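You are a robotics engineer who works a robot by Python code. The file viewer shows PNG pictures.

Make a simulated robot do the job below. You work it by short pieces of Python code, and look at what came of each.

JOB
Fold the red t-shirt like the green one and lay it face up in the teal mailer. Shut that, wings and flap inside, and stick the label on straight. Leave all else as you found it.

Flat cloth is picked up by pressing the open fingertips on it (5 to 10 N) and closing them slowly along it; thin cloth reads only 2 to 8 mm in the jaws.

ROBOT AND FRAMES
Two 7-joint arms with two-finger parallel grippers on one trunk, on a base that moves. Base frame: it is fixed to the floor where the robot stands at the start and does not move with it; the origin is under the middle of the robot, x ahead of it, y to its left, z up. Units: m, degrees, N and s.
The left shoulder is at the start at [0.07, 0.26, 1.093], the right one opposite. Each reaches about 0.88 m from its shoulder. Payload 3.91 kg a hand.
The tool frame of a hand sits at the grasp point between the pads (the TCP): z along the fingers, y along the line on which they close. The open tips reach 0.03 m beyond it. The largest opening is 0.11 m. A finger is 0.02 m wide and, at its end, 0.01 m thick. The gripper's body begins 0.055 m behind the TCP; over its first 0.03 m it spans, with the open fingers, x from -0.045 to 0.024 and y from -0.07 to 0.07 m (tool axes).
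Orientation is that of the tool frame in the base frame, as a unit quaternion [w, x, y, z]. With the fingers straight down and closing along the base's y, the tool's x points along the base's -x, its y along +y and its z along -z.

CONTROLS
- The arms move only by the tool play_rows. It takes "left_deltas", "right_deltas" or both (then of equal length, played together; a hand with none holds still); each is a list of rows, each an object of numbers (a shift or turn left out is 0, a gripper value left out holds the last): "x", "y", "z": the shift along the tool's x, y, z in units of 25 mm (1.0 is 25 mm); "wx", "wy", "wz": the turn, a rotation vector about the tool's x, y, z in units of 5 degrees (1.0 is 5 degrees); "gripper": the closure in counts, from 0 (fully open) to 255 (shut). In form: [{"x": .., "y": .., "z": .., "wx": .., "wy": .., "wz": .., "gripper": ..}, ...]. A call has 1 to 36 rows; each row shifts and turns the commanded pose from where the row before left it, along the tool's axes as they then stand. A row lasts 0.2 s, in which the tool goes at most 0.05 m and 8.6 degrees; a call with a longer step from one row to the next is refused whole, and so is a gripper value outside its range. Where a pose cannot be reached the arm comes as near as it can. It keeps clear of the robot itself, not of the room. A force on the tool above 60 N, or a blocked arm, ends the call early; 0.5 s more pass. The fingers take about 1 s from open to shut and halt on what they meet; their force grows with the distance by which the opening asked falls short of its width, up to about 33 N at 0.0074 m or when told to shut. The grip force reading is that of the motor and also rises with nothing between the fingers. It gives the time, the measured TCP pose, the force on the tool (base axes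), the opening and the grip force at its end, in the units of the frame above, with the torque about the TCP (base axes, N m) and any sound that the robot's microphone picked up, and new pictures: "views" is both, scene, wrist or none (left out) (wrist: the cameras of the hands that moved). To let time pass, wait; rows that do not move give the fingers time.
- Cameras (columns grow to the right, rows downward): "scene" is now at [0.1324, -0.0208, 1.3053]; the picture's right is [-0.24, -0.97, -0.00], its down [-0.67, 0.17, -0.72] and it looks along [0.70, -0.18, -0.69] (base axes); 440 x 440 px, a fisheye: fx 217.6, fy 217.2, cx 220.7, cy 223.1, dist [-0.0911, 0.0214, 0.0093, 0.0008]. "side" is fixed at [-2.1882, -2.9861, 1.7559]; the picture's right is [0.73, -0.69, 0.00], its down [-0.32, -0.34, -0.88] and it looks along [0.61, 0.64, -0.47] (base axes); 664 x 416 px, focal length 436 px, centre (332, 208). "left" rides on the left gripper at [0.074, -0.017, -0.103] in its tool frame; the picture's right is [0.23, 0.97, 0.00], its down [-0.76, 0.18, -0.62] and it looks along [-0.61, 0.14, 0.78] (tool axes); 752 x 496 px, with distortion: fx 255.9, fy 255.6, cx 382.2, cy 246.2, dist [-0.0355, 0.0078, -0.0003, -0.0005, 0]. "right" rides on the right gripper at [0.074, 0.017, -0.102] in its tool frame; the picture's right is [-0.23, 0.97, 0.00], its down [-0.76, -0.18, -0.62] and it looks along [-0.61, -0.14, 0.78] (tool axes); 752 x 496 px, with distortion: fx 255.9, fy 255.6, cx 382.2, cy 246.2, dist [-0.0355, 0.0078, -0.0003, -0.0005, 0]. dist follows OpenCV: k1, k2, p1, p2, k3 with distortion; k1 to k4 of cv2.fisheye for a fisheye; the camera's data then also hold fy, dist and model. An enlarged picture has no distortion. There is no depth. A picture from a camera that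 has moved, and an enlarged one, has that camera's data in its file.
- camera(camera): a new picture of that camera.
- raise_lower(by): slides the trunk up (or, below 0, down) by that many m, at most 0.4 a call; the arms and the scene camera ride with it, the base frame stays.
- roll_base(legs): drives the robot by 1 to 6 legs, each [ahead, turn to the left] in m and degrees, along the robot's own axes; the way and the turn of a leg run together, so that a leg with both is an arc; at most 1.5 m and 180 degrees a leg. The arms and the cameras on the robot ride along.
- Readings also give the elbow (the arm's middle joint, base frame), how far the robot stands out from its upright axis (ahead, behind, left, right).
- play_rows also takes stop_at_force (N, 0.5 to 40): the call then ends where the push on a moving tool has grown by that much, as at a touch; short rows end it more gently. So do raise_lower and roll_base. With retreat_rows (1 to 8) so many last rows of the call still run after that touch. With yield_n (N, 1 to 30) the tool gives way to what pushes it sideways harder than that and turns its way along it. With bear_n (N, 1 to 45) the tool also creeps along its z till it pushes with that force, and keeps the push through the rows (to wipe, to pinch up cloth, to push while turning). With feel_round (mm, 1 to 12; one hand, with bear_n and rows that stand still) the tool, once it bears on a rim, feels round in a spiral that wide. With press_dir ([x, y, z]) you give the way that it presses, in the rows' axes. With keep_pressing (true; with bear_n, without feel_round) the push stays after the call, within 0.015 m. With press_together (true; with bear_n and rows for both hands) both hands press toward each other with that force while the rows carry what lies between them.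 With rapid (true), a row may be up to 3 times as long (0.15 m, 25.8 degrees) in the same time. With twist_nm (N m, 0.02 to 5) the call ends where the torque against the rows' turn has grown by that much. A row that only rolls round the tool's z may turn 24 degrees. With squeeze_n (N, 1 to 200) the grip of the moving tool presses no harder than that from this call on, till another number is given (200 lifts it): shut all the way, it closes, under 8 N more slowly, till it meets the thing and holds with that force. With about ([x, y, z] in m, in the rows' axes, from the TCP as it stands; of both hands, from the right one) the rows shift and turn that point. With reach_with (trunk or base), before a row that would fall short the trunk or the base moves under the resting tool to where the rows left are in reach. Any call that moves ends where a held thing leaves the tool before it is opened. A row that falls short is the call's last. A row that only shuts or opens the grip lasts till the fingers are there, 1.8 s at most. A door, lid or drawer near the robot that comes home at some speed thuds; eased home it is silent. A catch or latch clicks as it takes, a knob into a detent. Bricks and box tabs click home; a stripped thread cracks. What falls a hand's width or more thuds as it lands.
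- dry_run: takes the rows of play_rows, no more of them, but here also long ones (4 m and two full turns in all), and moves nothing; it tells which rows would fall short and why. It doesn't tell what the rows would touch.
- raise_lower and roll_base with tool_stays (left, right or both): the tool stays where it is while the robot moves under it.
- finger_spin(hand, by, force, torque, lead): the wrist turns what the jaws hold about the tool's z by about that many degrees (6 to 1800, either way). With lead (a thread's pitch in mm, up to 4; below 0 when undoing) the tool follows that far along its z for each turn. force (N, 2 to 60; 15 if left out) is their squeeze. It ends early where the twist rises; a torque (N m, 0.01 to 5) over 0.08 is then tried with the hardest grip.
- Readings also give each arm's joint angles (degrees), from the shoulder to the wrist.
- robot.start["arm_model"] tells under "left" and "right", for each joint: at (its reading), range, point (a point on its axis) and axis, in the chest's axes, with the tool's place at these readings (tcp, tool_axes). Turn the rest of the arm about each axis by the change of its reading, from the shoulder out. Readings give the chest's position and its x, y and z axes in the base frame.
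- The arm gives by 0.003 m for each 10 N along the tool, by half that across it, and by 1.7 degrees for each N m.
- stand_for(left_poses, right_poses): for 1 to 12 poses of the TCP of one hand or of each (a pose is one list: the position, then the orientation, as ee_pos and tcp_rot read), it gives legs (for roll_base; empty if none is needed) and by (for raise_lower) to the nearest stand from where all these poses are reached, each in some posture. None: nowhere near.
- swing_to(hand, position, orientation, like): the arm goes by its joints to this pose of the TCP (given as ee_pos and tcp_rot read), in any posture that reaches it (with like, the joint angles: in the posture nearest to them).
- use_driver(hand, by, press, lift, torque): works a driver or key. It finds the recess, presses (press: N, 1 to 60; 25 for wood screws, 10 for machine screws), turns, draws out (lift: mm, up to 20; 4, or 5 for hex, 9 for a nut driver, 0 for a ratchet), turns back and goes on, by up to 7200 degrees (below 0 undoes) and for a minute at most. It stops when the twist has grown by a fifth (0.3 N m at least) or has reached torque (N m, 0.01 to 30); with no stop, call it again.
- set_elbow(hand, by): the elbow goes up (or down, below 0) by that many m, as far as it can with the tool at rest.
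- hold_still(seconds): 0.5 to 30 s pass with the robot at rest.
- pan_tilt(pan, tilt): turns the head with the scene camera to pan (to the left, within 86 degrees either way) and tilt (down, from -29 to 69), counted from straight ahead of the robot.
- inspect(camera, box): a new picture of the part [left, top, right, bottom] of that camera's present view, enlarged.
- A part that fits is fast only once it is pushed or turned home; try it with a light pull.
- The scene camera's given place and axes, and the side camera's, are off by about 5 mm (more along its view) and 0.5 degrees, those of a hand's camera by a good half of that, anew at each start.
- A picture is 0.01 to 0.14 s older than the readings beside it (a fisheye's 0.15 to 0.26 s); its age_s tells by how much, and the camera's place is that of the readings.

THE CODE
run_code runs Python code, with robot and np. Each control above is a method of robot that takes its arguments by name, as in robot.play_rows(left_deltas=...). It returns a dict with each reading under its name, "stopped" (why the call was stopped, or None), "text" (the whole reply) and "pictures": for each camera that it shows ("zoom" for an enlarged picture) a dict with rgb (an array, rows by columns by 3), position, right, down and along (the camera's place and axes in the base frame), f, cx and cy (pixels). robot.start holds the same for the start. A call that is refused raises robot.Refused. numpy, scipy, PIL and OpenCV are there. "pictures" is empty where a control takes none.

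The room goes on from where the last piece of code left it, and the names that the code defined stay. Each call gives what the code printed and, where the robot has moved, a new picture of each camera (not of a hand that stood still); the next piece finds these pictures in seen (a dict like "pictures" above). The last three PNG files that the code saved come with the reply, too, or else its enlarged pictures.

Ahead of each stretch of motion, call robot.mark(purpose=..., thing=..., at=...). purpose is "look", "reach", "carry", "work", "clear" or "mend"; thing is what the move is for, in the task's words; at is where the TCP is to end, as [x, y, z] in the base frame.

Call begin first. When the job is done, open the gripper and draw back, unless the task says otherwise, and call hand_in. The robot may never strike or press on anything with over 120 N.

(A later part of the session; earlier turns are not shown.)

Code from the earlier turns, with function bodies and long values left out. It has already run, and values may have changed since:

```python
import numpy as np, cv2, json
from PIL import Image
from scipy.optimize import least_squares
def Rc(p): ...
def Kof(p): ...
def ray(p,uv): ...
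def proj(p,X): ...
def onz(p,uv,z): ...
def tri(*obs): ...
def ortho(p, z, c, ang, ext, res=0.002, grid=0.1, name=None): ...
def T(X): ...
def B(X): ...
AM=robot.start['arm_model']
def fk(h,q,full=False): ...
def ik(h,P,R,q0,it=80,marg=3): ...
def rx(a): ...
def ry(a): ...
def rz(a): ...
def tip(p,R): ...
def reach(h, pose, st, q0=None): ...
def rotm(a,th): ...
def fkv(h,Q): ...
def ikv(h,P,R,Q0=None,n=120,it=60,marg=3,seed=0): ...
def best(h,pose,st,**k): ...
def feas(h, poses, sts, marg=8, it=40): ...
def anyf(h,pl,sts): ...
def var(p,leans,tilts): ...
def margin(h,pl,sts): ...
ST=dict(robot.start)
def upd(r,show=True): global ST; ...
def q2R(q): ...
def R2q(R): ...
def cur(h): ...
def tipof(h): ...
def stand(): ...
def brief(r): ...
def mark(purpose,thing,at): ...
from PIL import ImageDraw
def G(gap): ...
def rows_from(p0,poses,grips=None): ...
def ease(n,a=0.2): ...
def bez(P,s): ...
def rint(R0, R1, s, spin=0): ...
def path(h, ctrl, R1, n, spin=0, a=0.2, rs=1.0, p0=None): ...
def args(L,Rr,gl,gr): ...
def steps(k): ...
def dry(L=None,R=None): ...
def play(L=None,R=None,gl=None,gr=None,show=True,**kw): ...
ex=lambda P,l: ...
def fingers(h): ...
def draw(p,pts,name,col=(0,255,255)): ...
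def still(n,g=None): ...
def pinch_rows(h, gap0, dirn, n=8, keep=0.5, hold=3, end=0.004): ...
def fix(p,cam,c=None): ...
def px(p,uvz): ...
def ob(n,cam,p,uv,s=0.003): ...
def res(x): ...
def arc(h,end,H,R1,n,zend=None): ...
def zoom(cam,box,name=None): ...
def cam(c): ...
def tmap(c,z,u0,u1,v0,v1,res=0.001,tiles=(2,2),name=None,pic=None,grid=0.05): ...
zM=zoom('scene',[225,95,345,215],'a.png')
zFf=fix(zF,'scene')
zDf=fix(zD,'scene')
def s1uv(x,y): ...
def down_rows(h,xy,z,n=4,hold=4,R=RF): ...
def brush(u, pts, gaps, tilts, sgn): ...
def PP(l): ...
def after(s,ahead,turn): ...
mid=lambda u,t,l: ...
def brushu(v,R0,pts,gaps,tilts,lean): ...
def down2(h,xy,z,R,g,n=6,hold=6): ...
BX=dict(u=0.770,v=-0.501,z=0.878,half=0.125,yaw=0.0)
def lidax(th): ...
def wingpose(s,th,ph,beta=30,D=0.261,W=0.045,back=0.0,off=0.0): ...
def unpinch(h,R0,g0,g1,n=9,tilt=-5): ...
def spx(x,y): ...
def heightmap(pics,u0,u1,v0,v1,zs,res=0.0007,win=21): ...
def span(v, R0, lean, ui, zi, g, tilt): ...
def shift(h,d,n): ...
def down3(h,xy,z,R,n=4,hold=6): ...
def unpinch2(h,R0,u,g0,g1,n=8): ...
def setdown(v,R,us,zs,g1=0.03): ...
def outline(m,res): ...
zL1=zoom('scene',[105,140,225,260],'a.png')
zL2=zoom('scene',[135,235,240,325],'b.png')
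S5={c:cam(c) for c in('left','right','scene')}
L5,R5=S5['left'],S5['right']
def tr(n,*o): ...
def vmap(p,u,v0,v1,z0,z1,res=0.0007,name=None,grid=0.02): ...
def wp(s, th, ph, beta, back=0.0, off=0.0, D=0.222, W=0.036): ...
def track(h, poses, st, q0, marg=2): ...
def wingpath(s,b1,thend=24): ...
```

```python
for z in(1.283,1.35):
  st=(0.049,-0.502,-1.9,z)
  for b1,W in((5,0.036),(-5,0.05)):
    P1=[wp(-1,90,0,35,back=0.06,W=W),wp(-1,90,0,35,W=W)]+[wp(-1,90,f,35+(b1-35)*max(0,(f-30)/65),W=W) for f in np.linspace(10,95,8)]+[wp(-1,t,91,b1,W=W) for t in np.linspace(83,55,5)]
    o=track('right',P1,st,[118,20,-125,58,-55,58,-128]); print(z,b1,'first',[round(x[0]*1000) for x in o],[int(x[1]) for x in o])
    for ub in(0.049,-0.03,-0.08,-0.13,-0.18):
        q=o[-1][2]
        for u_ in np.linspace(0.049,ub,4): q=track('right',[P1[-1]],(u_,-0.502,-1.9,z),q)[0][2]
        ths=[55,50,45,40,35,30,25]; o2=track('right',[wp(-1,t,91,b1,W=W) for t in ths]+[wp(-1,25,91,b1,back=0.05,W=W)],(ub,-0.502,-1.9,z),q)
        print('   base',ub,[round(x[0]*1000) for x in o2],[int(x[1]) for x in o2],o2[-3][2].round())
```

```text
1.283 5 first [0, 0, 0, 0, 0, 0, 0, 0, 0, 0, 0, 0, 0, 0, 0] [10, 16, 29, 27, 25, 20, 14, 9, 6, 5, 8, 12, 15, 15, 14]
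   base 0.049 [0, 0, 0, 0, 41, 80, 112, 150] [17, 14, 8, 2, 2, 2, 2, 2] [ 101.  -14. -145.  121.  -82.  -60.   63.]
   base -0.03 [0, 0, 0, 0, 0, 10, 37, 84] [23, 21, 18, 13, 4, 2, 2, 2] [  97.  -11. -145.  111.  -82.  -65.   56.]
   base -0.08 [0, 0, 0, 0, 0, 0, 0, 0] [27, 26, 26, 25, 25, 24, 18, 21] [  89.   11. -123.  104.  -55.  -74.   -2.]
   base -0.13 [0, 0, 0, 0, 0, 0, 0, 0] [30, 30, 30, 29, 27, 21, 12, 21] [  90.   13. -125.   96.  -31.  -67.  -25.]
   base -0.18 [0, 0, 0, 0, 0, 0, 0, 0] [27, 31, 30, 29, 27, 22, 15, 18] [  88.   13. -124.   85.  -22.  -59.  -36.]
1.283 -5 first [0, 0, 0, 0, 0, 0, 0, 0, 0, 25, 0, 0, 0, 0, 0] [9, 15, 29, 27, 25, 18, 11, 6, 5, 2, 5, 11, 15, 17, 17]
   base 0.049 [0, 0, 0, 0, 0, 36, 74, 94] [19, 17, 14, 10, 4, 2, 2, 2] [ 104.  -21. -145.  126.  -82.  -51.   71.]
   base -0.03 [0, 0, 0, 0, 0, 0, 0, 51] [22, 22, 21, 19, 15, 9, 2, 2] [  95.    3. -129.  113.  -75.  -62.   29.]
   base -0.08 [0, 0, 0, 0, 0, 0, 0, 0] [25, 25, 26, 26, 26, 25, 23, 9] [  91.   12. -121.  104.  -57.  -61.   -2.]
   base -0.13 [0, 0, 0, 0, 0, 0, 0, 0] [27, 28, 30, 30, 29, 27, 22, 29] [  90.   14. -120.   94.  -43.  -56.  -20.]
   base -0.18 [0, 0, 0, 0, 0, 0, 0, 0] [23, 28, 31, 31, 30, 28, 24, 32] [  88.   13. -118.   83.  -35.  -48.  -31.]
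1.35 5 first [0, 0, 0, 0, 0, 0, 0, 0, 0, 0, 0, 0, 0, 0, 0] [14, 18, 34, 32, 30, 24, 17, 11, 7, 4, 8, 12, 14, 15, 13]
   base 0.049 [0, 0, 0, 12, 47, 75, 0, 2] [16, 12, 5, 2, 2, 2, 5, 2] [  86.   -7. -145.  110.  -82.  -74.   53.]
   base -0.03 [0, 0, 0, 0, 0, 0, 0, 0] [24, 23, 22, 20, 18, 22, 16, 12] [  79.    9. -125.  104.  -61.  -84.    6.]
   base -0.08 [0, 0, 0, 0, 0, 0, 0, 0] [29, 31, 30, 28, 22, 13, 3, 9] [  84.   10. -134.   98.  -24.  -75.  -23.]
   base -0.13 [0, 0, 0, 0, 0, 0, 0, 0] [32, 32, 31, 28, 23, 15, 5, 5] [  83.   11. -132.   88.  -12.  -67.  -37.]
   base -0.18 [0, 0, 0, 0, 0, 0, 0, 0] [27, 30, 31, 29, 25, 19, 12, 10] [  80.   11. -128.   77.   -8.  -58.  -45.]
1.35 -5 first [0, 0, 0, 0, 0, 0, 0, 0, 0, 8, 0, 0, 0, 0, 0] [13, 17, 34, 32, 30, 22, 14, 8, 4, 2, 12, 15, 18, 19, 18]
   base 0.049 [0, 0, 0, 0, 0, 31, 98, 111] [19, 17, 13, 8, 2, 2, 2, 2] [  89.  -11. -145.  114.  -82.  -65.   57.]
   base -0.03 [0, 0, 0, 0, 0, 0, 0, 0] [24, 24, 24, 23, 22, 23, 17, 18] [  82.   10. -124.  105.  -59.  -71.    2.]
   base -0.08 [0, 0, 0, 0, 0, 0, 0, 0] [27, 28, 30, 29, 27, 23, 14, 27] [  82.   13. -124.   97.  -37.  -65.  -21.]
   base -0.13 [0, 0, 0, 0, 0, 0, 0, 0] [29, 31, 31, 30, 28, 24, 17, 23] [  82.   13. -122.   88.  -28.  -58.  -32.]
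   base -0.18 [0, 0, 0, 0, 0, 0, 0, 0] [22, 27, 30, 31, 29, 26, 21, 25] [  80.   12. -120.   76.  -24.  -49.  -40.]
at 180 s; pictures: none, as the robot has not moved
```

```python
def tp(pose): return pose[0]+0.03*pose[1][:,2]
gL=wp(1,90,0,35,back=0.068); gR=wp(-1,90,0,35,back=0.068); print(tp(gL),tp(gR))
a=path('left',[(0.60,-0.29,1.10),(0.66,-0.27,1.19),tp(gL)],gL[1],28,spin=-180,a=0.12); b=path('right',[(0.60,-0.71,1.10),(0.66,-0.73,1.19),tp(gR)],gR[1],28,spin=180,a=0.12)
r=dry(a+[wp(1,90,0,35),wp(1,90,30,35),wp(1,90,60,22),wp(1,90,92,6),wp(1,75,91,5),wp(1,55,91,5)],b+[wp(-1,90,0,35),wp(-1,90,30,35),wp(-1,90,60,22),wp(-1,90,92,6),wp(-1,75,91,5),wp(-1,55,91,5)])
# nearest approach of the left hand's camera and body to the lid's plane while it passes
def hull(pose,h):
    p,R=pose; sy=-0.017 if h=='left' else 0.017
    pts=[(x,y,z) for x in(-0.06,0.03) for y in(-0.075,0.075) for z in(-0.055,-0.13)]+[(0.074+dx,sy+dy,-0.103+dz) for dx in(-.025,.025) for dy in(-.025,.025) for dz in(-.025,.025)]+[(x,y,0.03) for x in(-.01,.01) for y in(-.03,.03)]
    return p+np.array(pts)@R.T
for P in a[::3]+[a[-1]]:
    H=hull(P,'left'); k=(H[:,1]<-0.295)&(H[:,2]<1.25); print(tp(P).round(3), H[k,0].max().round(3) if k.any() else None)
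```

```text
[ 0.7702 -0.298   1.1607] [ 0.7688 -0.7016  1.1607]
{'left_deltas': (np.float64(0.089), np.float64(35.7), 34), 'right_deltas': (np.float64(0.089), np.float64(35.7), 34)}
every row is in reach
[ 0.62  -0.328  0.973] 0.696
[ 0.617 -0.32   1.001] 0.695
[ 0.617 -0.31   1.036] 0.685
[ 0.622 -0.301  1.07 ] 0.667
[ 0.633 -0.293  1.103] 0.651
[ 0.653 -0.287  1.133] 0.654
[ 0.681 -0.285  1.155] 0.671
[ 0.715 -0.287  1.165] 0.694
[ 0.75  -0.293  1.165] 0.781
[ 0.77  -0.298  1.161] 0.8
[ 0.77  -0.298  1.161] 0.8
at 180 s; pictures: scene, side
```

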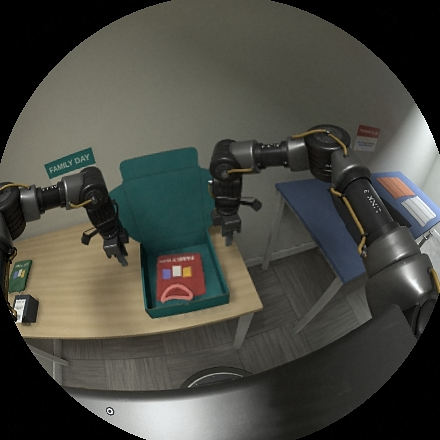

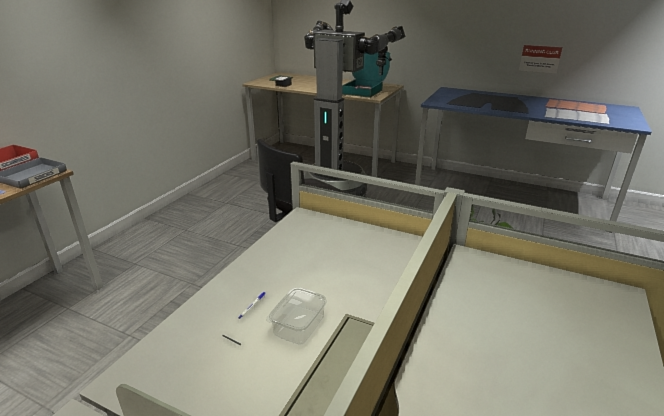

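```python
mark('reach','teal mailer, both wings',wp(1,90,0,35)[0])
r=play(a,b,gl=G(0.03),gr=G(0.03))
S6_={c:cam(c) for c in('left','right','scene')}
def lidpts(th=90,ph=0):
    d,nin,e=lidax(th); H=np.array([BX['u'],BX['v'],BX['z']]); out=[]
    for s in(1,-1):
        w=np.cos(np.radians(ph))*e*s+np.sin(np.radians(ph))*nin
        out+=[H+e*s*BX['half']+d*D+w*W for D,W in((0.289,0),(0.283,0),(0.258,0.070),(0.19,0.07),(0.123,0.07),(0.077,0.054),(0.037,0.036),(0,0))]
    return np.array(out)
zl=zoom('left',[280,60,520,260]); draw(zl,lidpts(),'a.png'); zr=zoom('right',[250,60,490,260]); draw(zr,lidpts(),'b.png')
```

```text
t 186.5 stopped: None | stand [ 0.049 -0.501 -1.928  1.282]
  left tip [ 0.7713 -0.297   1.1598] z [-0.01 -0.58 -0.82] x [-0.   -0.82  0.58] F [-0.1 -0.3  0.2] gap 0.03 gf 0.0 q [112, 19, -138, 45, -32, 71, -118]
  right tip [ 0.7693 -0.7014  1.1605] z [ 0.    0.57 -0.82] x [0.   0.82 0.57] F [-0.3  0.2 -0.5] gap 0.0306 gf 0.0 q [110, 12, -139, 38, -28, 75, -114]
at 186 s; pictures: scene, right, left, side, a.png, b.png
```

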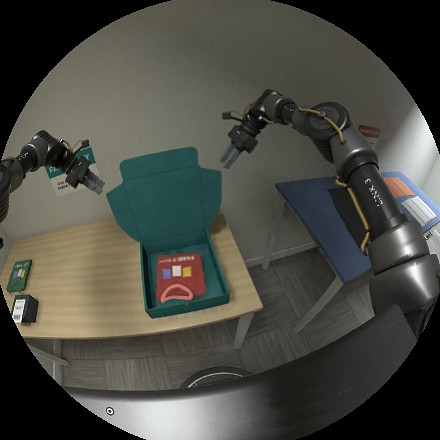

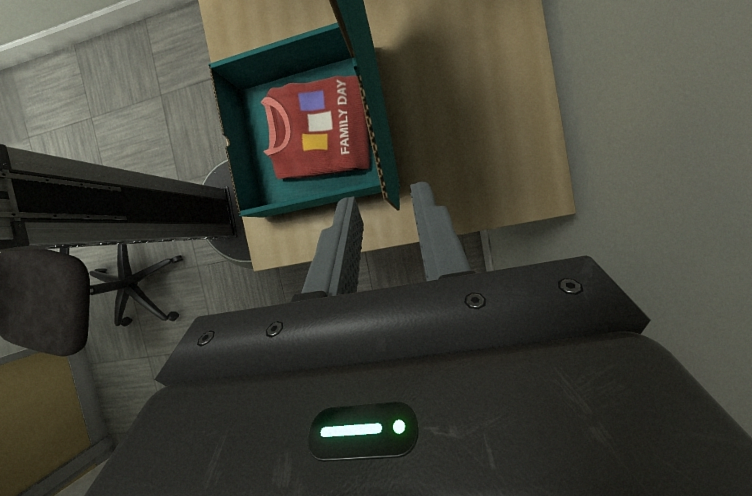

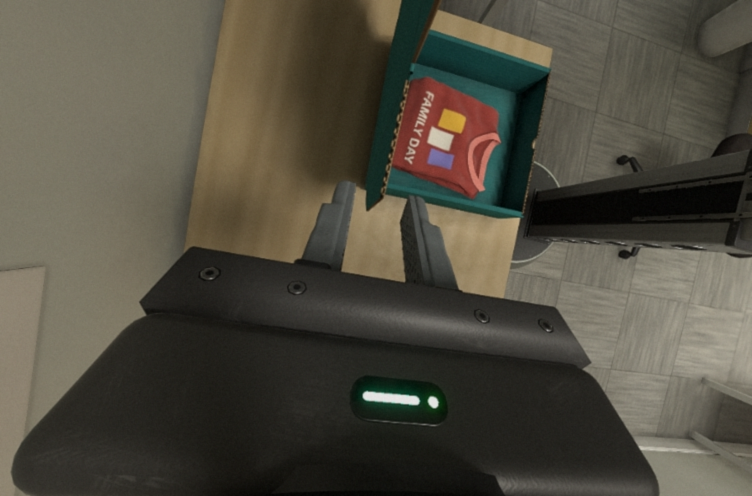

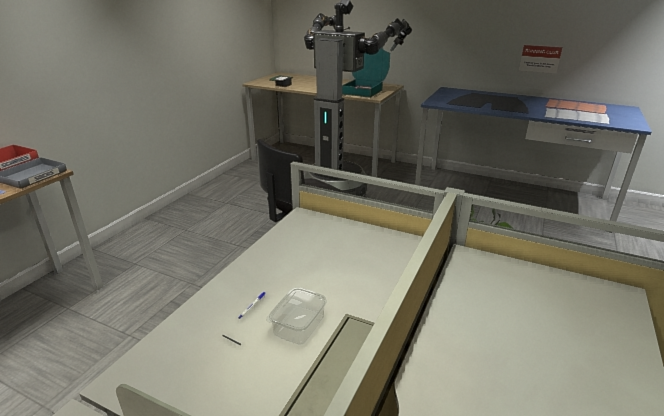

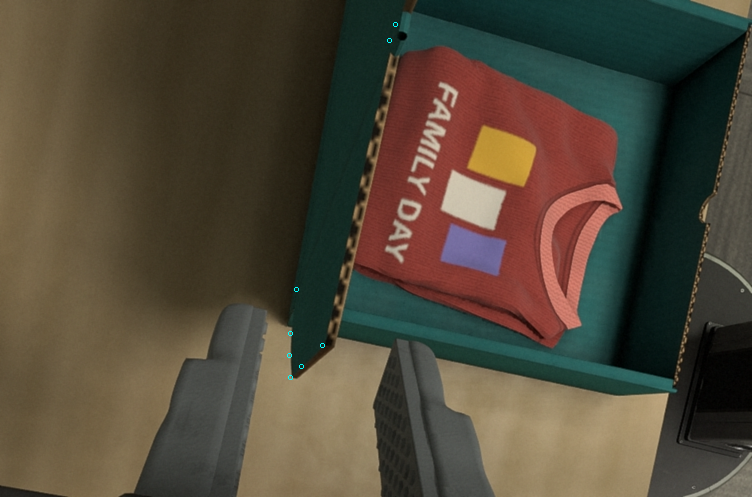

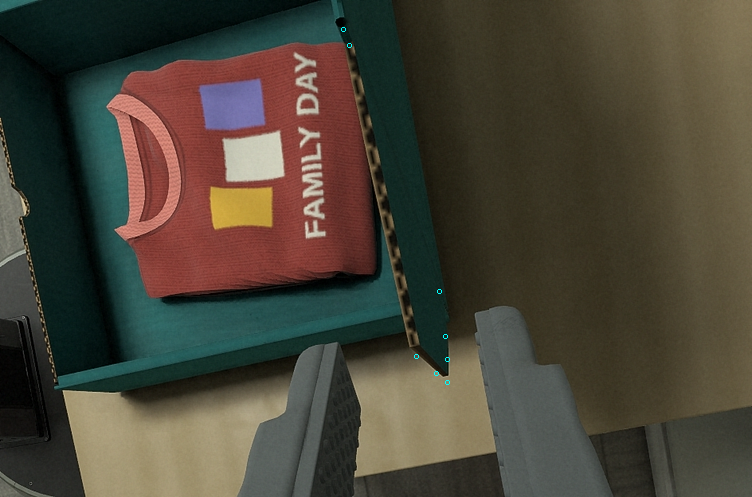

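```python
BX.update(u=0.7682,yaw=0.0)
WW=0.039
def both(f): return [f(1),f(-1)]
s=ease(7,0.25); a=[wp(1,90,0,35,back=0.068*(1-t),W=WW) for t in s]; b=[wp(-1,90,0,35,back=0.068*(1-t),W=WW) for t in s]
a+=[a[-1]]*2; b+=[b[-1]]*2; gs=[G(0.03)]*4+[G(0.02),G(0.014)]+[G(0.007)]*3
r=play(a,b,gl=gs,gr=gs)
mark('work','teal mailer: fold both wings in',wp(1,90,98,10,W=WW)[0])
ph=98*ease(18,0.15); bt=35-25*np.clip((ph-35)/60,0,1)
a=[wp(1,90,f,b_,W=WW) for f,b_ in zip(ph,bt)]; b=[wp(-1,90,f,b_,W=WW) for f,b_ in zip(ph,bt)]
r=dry(a,b)
if 'every row' in r['text']:
    r=play(a,b,stop_at_force=12); print(T(r['left_ft_torque']),T(r['right_ft_torque']))
    zoom('left',[250,40,550,280],'a.png'); zoom('right',[220,40,520,280],'b.png'); zoom('side',[335,30,400,103],'c.png')
```

```text
t 188.8 stopped: None | stand [ 0.049 -0.502 -1.928  1.282]
  left tip [ 0.7687 -0.3344  1.1048] z [ 0.   -0.57 -0.82] x [ 0.   -0.82  0.57] F [ 0.2 -0.3 -0.2] gap 0.0063 gf 0.1 q [108, 19, -134, 50, -32, 61, -116]
  right tip [ 0.7683 -0.6661  1.1049] z [-0.01  0.57 -0.82] x [0.   0.82 0.57] F [-0.   0.2 -0.2] gap 0.0072 gf 0.1 q [105, 11, -136, 41, -27, 68, -113]
{'left_deltas': (np.float64(0.006), np.float64(6.6), 18), 'right_deltas': (np.float64(0.006), np.float64(6.6), 18)}
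every row is in reach
t 193.3 stopped: None | stand [ 0.049 -0.502 -1.928  1.282]
  left tip [ 0.7294 -0.3777  1.1052] z [ 0.18  0.03 -0.98] x [0.97 0.14 0.18] F [-0.1  3.1 -0.6] gap 0.0069 gf 1.2 q [113, 6, -120, 63, -71, 24, -22]
  right tip [ 0.7298 -0.6221  1.105 ] z [ 0.18 -0.03 -0.98] x [ 0.97 -0.14  0.18] F [-0.4 -3.2 -0.8] gap 0.0063 gf 2.0 q [111, -1, -119, 54, -73, 25, -28]
[ 0.043  -0.0275 -0.03  ] [ 0.0357 -0.0461  0.03  ]
at 193 s; pictures: scene, right, left, side, a.png, b.png, c.png
```

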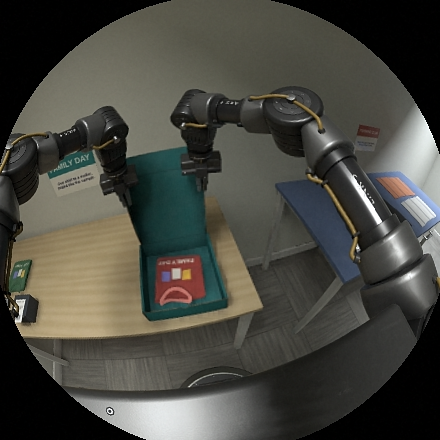

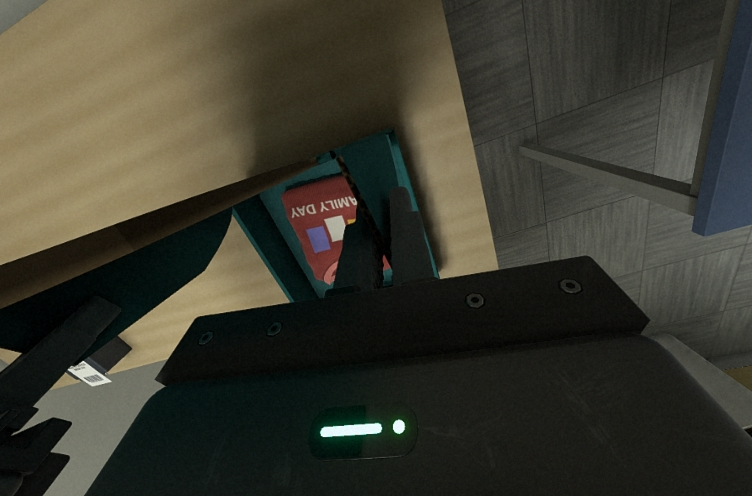

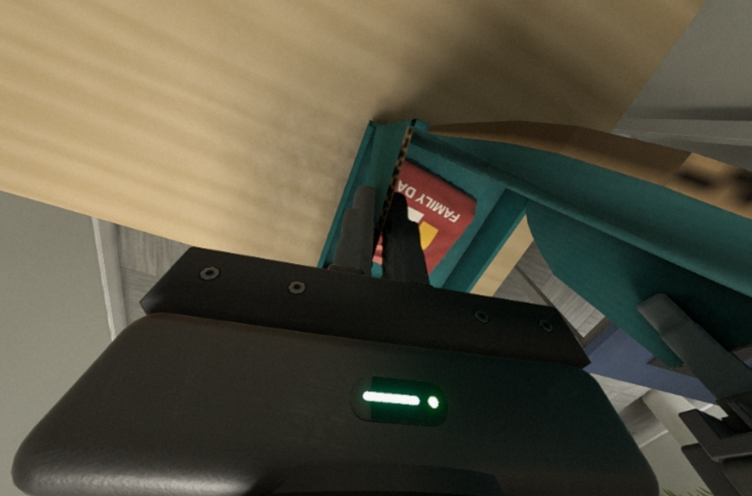

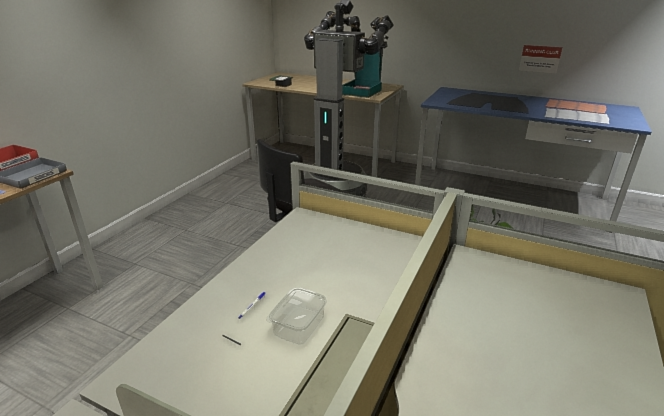

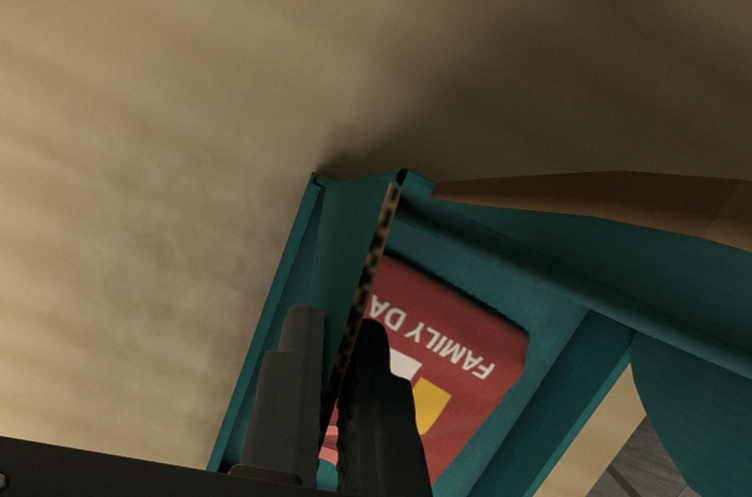

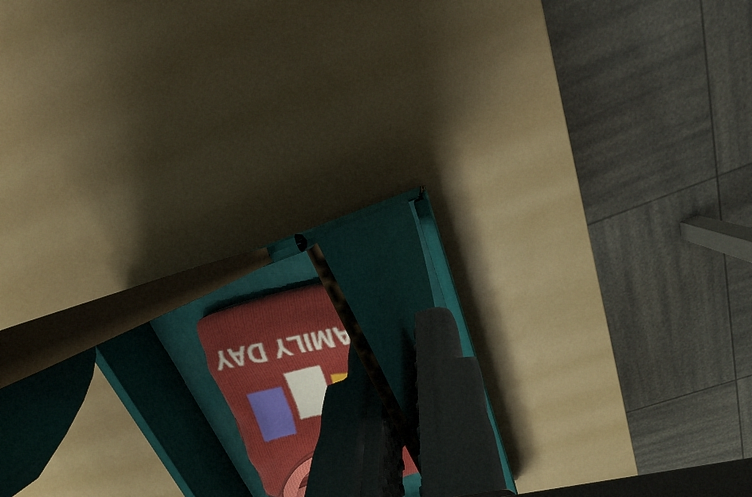

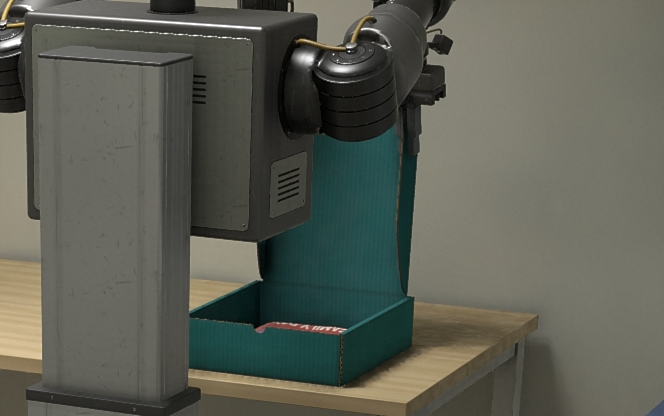

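```python
print(ST['clock'],tipof('left'),tipof('right'),stand())
zL2=zoom('scene',[133,235,240,328],'a.png'); zL1=zoom('scene',[110,140,225,262],'b.png')
m=tmap('scene',0.881,0.42,0.8,-0.68,-0.32,res=0.0005,name='c.png',tiles=(2,2),grid=0.02)
S7={c:cam(c) for c in('left','right','scene')}
```

```text
193.3 [ 0.7294 -0.3777  1.1052] [ 0.7298 -0.6221  1.105 ] (np.float64(0.048869377053906336), np.float64(-0.5020460078382888), np.float64(-1.9282954733281301), np.float64(1.282))
at 193 s; pictures: a.png, b.png, c.png
```

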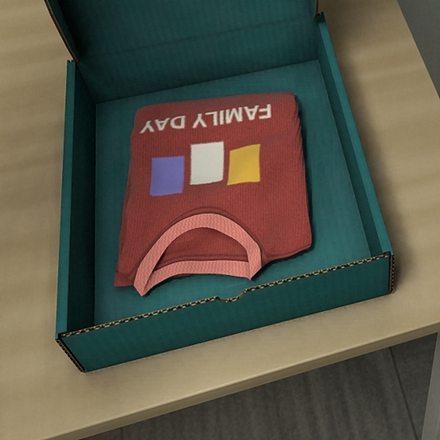

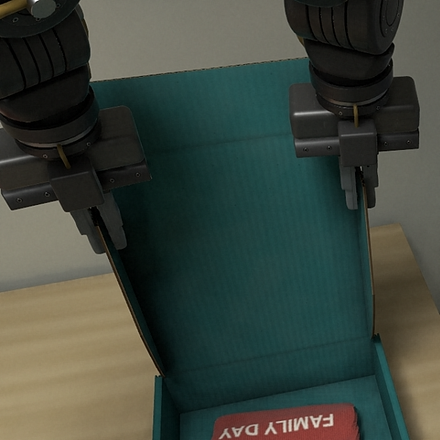

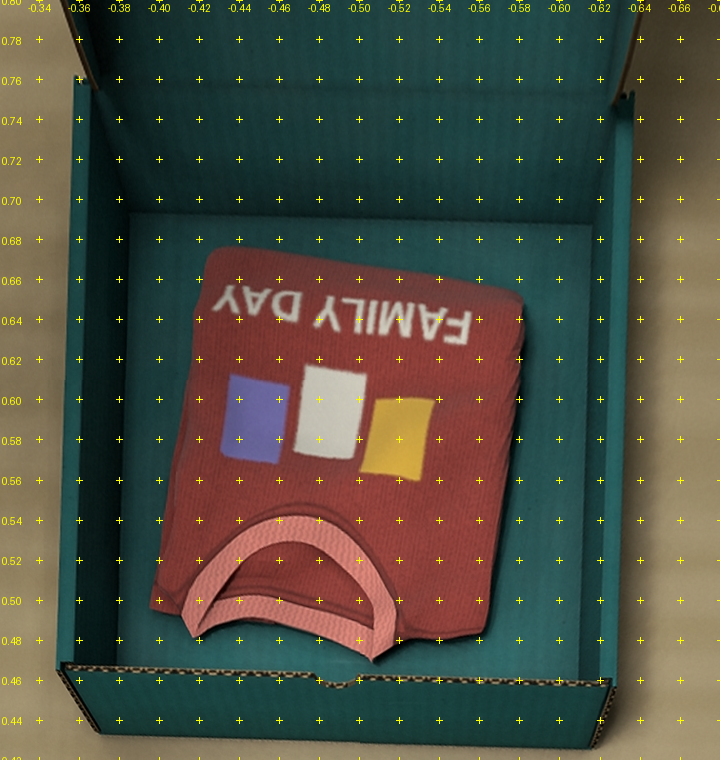

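```python
BX.update(u=0.758,v=-0.497,yaw=-1.7)
def boxpts():
    Rb=rz(BX['yaw']); H=np.array([BX['u'],BX['v'],0]); return np.array([H+Rb@np.array([x,y,0])+[0,0,z] for x in(0,-0.294) for y in(0.139,-0.139) for z in(0.881,0.80)])
zl=zoom('left',[320,80,720,380]); zr=zoom('right',[20,90,440,390])
for n,p in(('a',zl),('b',zr)):
    q=dict(p); q['rgb']=(255*(p['rgb']/255.)**0.6).astype(np.uint8); draw(q,np.vstack([lidpts(91,92),boxpts()]),n+'.png')
q=dict(zL1); draw(q,np.vstack([lidpts(91,92),boxpts()]),'c.png')
```

```text
at 193 s; pictures: a.png, b.png, c.png
```

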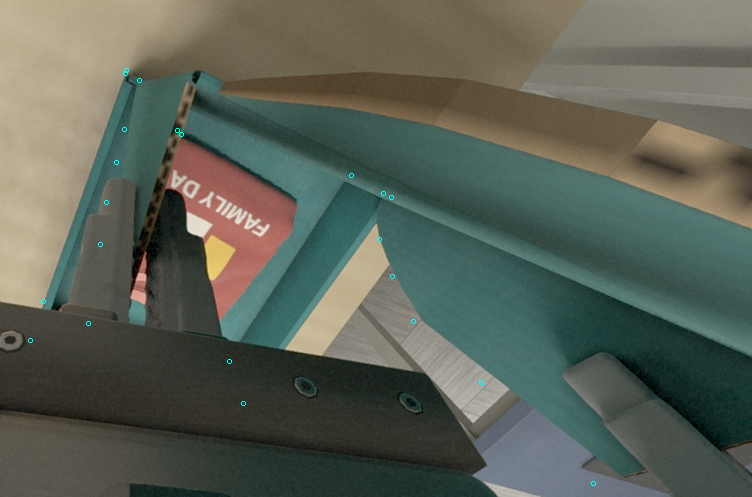

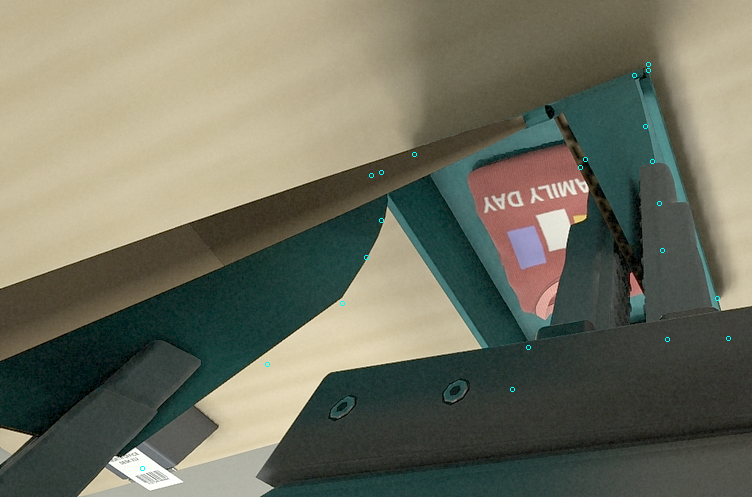

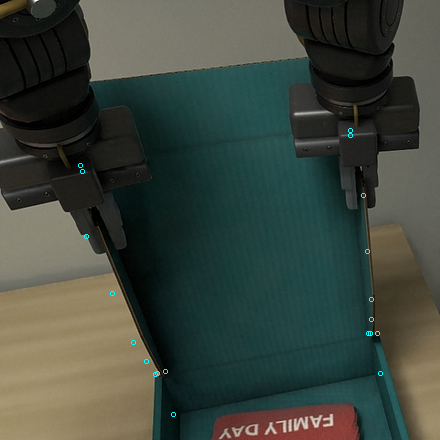

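```python
def lp(x,s,D,W):
    u,v,yaw,th,pl,pr=x; Rb=rz(yaw); t=np.radians(th); d=Rb@np.array([-np.cos(t),0,np.sin(t)]); n=Rb@np.array([-np.sin(t),0,-np.cos(t)]); e=Rb@np.array([0,s,0.]); f=np.radians(pl if s>0 else pr)
    return np.array([u,v,0.883])+e*BX['half']+d*D+W*(np.cos(f)*e+np.sin(f)*n)
def bp(x,X,Y,z): return np.array([x[0],x[1],0])+rz(x[2])@np.array([X,Y,0])+[0,0,z]
O=[(zl,(196,73),lambda x:lp(x,1,0.289,0)),(zr,(549,106),lambda x:lp(x,-1,0.289,0)),(zl,(421,319),lambda x:lp(x,-1,0.123,0.07)),(zl,(622,478),lambda x:lp(x,-1,0.258,0.07)),
   (zr,(343,296),lambda x:lp(x,1,0.123,0.07)),(zr,(122,456),lambda x:lp(x,1,0.258,0.07)),(zl,(127,73),lambda x:bp(x,0,0.139,0.881)),(zr,(646,70),lambda x:bp(x,0,-0.139,0.881)),
   (zL2,(56,337),lambda x:bp(x,-0.294,0.139,0.881)),(zL2,(391,252),lambda x:bp(x,-0.294,-0.139,0.881)),(zL2,(68,62),lambda x:bp(x,0,0.139,0.881)),(zL2,(324,13),lambda x:bp(x,0,-0.139,0.881))]
def rs(x):
    r=[]
    for p,uv,f in O:
        d=B(f(x))-p['position']; n=np.linalg.norm(d); r+=list((d/n-ray(p,uv)[0])*n*1000)
    return np.array(r)
so=least_squares(rs,[0.758,-0.497,-1.7,93,92,92],loss='soft_l1'); print(so.x,np.linalg.norm(so.fun.reshape(-1,3),axis=1).round(1))
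BX.update(u=so.x[0],v=so.x[1],yaw=so.x[2]); TH0=so.x[3]
for h,s in(('left',1),('right',-1)):
    d,nin,e=lidax(TH0); r_=tipof(h)-np.array([BX['u'],BX['v'],BX['z']]); print(h,'tip along lid %.4f depth %.4f lateral %.4f'%(r_@d,r_@nin,r_@e*s-BX['half']))
```

```text
[ 0.7572 -0.4961 -1.5907 93.5244 98.4109 90.389 ] [1.4 0.6 0.2 1.2 0.9 1.1 2.5 1.7 0.9 0.2 1.8 3.5]
left tip along lid 0.2199 depth 0.0447 lateral -0.0092
right tip along lid 0.2201 depth 0.0375 lateral -0.0002
at 193 s; pictures: none, as the robot has not moved
```

```python
WW=0.041; DD=0.220
def wq(s,th,ph=92.5,beta=10,**k): return wp(s,th,ph,beta,D=DD,W=WW,**k)
def lerp(h,tg,n):
    p,R=cur(h); s=ease(n,0.2); return [(p+(tg[0]-p)*t,r_) for t,r_ in zip(s,rint(R,tg[1],s))]
a=lerp('left',wq(1,TH0,94),3)+[wq(1,TH0)]*3; b=lerp('right',wq(-1,TH0,94),3)+[wq(-1,TH0)]*3
gs=[None]*3+[255]*3
mark('work','teal mailer: swing the lid down with the wings held in',wq(1,55)[0])
r=play(a,b,gl=gs,gr=gs,squeeze_n=16)
ths=TH0+(55-TH0)*ease(14,0.2)
a=[wq(1,t) for t in ths]; b=[wq(-1,t) for t in ths]
r=dry(a,b)
if 'every row' in r['text']:
    r=play(a,b,stop_at_force=12); print(T(r['left_ft_torque']),T(r['right_ft_torque']))
    zoom('left',[250,40,550,280],'a.png'); zoom('right',[220,40,520,280],'b.png'); zoom('side',[335,30,400,103],'c.png')
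```

```text
t 195.1 stopped: None | stand [ 0.049 -0.502 -1.928  1.282]
  left tip [ 0.7342 -0.3703  1.1052] z [ 0.11  0.   -0.99] x [0.99 0.01 0.11] F [0.6 2.3 0.2] gap 0.0027 gf 16.5 q [113, 4, -125, 56, -71, 32, -35]
  right tip [ 0.7269 -0.6193  1.1042] z [ 0.11 -0.01 -0.99] x [ 0.99 -0.07  0.11] F [-0.6 -2.3  0.5] gap 0.0027 gf 16.7 q [111, -5, -124, 46, -74, 34, -36]
{'left_deltas': (np.float64(0.014), np.float64(3.2), 14), 'right_deltas': (np.float64(0.014), np.float64(3.2), 14)}
every row is in reach
t 202.4 stopped: None | stand [ 0.049 -0.501 -1.923  1.283]
  left tip [ 0.5994 -0.3673  1.0394] z [ 0.71 -0.02 -0.71] x [0.71 0.03 0.71] F [-0.5  2.3  0.3] gap 0.0027 gf 16.5 q [114, 10, -128, 130, -71, -42, 33]
  right tip [ 0.5928 -0.6169  1.0407] z [ 0.71 -0.03 -0.71] x [ 0.7  -0.06  0.71] F [ 0.8 -2.8  1.6] gap 0.0027 gf 16.7 q [114, 1, -125, 125, -73, -37, 38]
[0.0959 0.0807 0.03  ] [-0.1848  0.1042 -0.13  ]
at 202 s; pictures: scene, right, left, side, a.png, b.png, c.png
```

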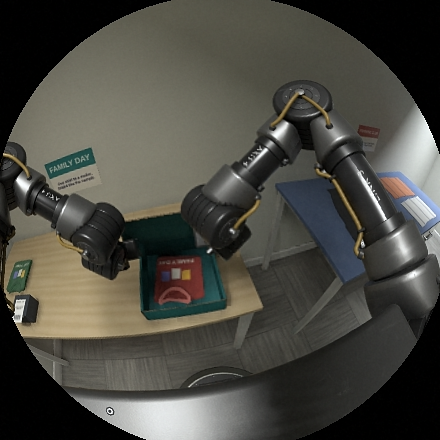

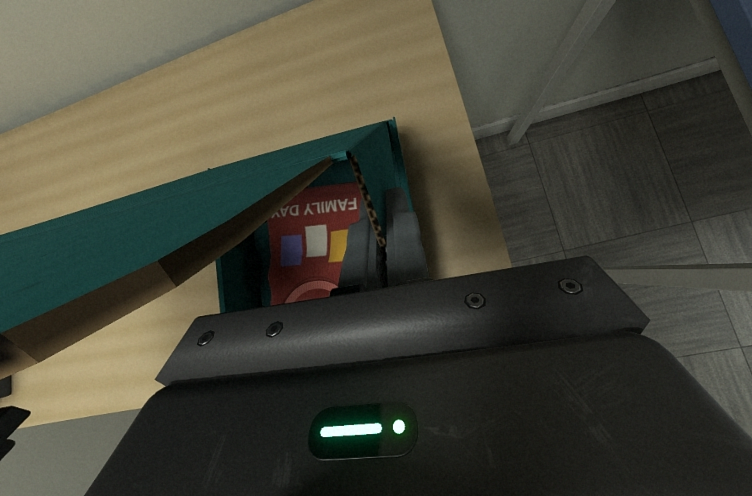

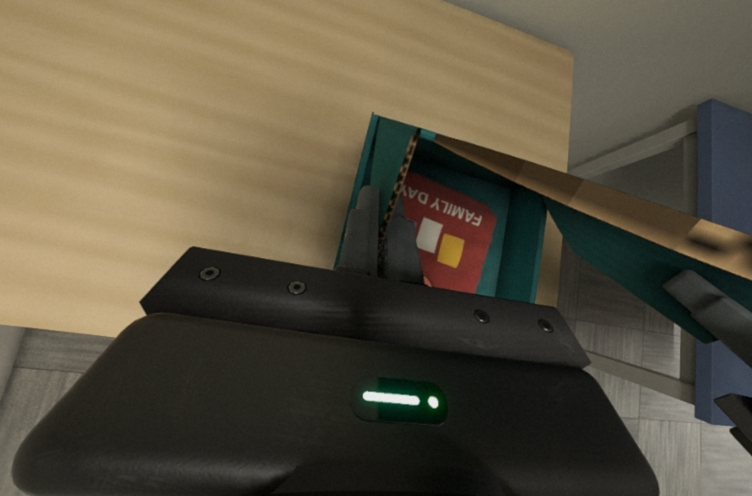

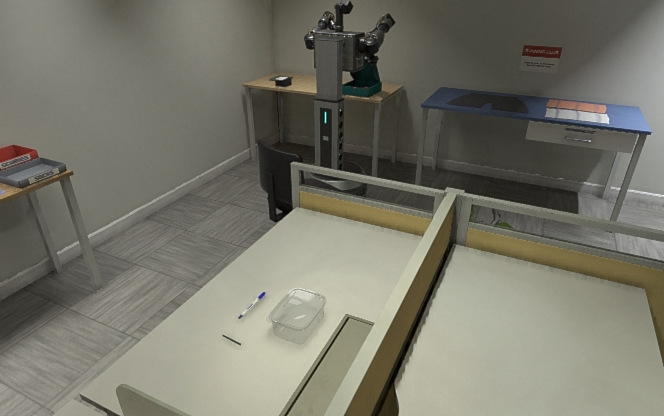

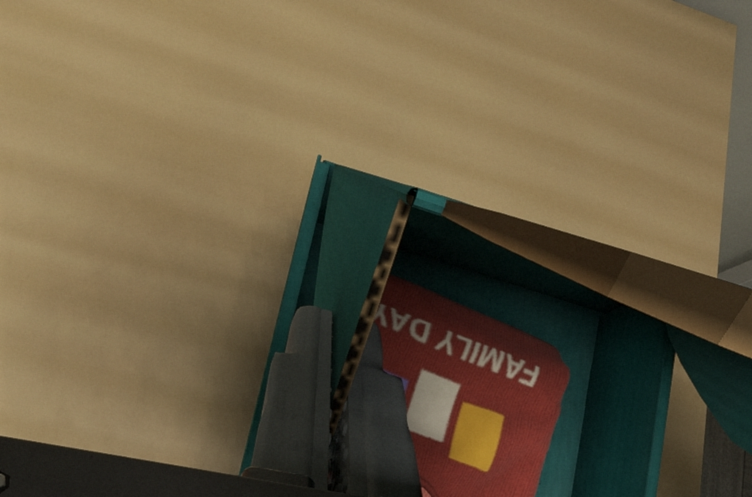

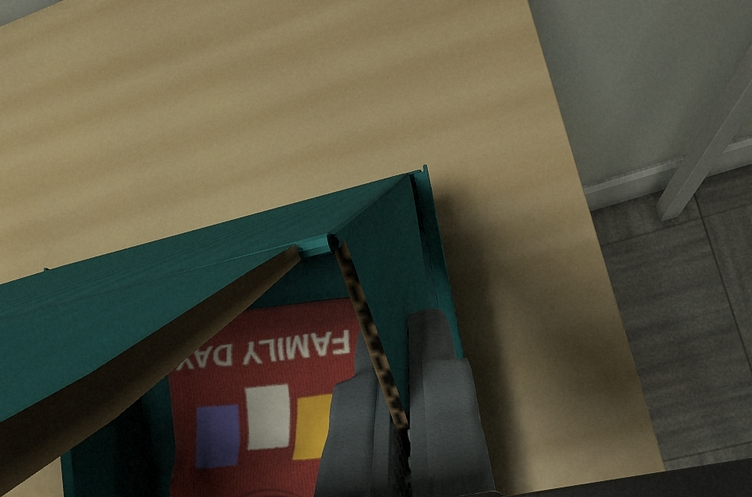

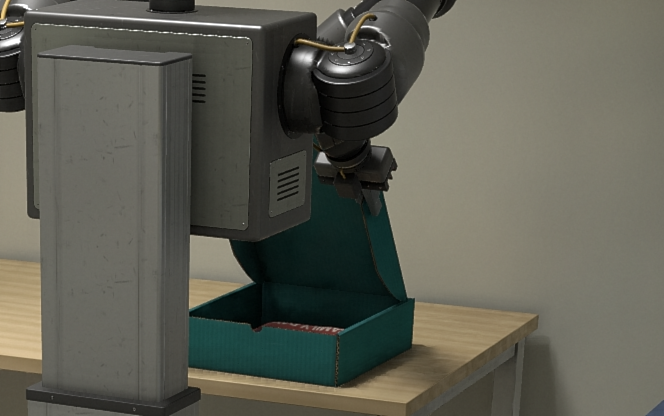

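```python
r=upd(robot.roll_base(legs=[[-0.14,0]],tool_stays='both'))
ths=55+(25-55)*ease(11,0.2)
a=[wq(1,t) for t in ths]; b=[wq(-1,t) for t in ths]
r=dry(a+[wq(1,25,back=0.07)],b+[wq(-1,25,back=0.07)])
if 'every row' in r['text']:
    r=play(a,b,stop_at_force=10); print(T(r['left_ft_torque']),T(r['right_ft_torque']))
    zl=zoom('left',[250,40,550,280],'a.png'); zr=zoom('right',[220,40,520,280],'b.png'); zoom('side',[330,45,395,103],'c.png')
```

```text
t 205.9 stopped: None | stand [-0.094 -0.497 -1.854  1.282]
  left tip [ 0.5961 -0.366   1.0396] z [ 0.7  -0.02 -0.71] x [0.71 0.02 0.7 ] F [-0.9  1.6 -0.2] gap 0.0027 gf 16.8 q [108, 17, -124, 100, -52, -32, -7]
  right tip [ 0.5905 -0.6157  1.041 ] z [ 0.71 -0.03 -0.71] x [ 0.7  -0.06  0.71] F [ 0.5 -2.2  2.5] gap 0.0027 gf 16.9 q [108, 8, -124, 95, -54, -29, -2]
{'left_deltas': (np.float64(0.07), np.float64(3.2), 12), 'right_deltas': (np.float64(0.07), np.float64(3.2), 12)}
every row is in reach
t 211.7 stopped: None | stand [-0.094 -0.497 -1.849  1.282]
  left tip [ 0.5438 -0.3655  0.9389] z [ 0.97 -0.02 -0.26] x [0.26 0.03 0.97] F [-0.2  2.9 -0.2] gap 0.0027 gf 17.0 q [87, 10, -137, 104, -48, -88, 6]
  right tip [ 0.5376 -0.6157  0.9393] z [ 0.97 -0.04 -0.26] x [ 0.26 -0.05  0.97] F [ 0.6 -2.5  1.2] gap 0.0027 gf 16.2 q [80, 6, -124, 98, -67, -89, 12]
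[-0.0377  0.0684  0.01  ] [-0.0681 -0.2847 -0.06  ]
at 212 s; pictures: scene, right, left, side, a.png, b.png, c.png
```

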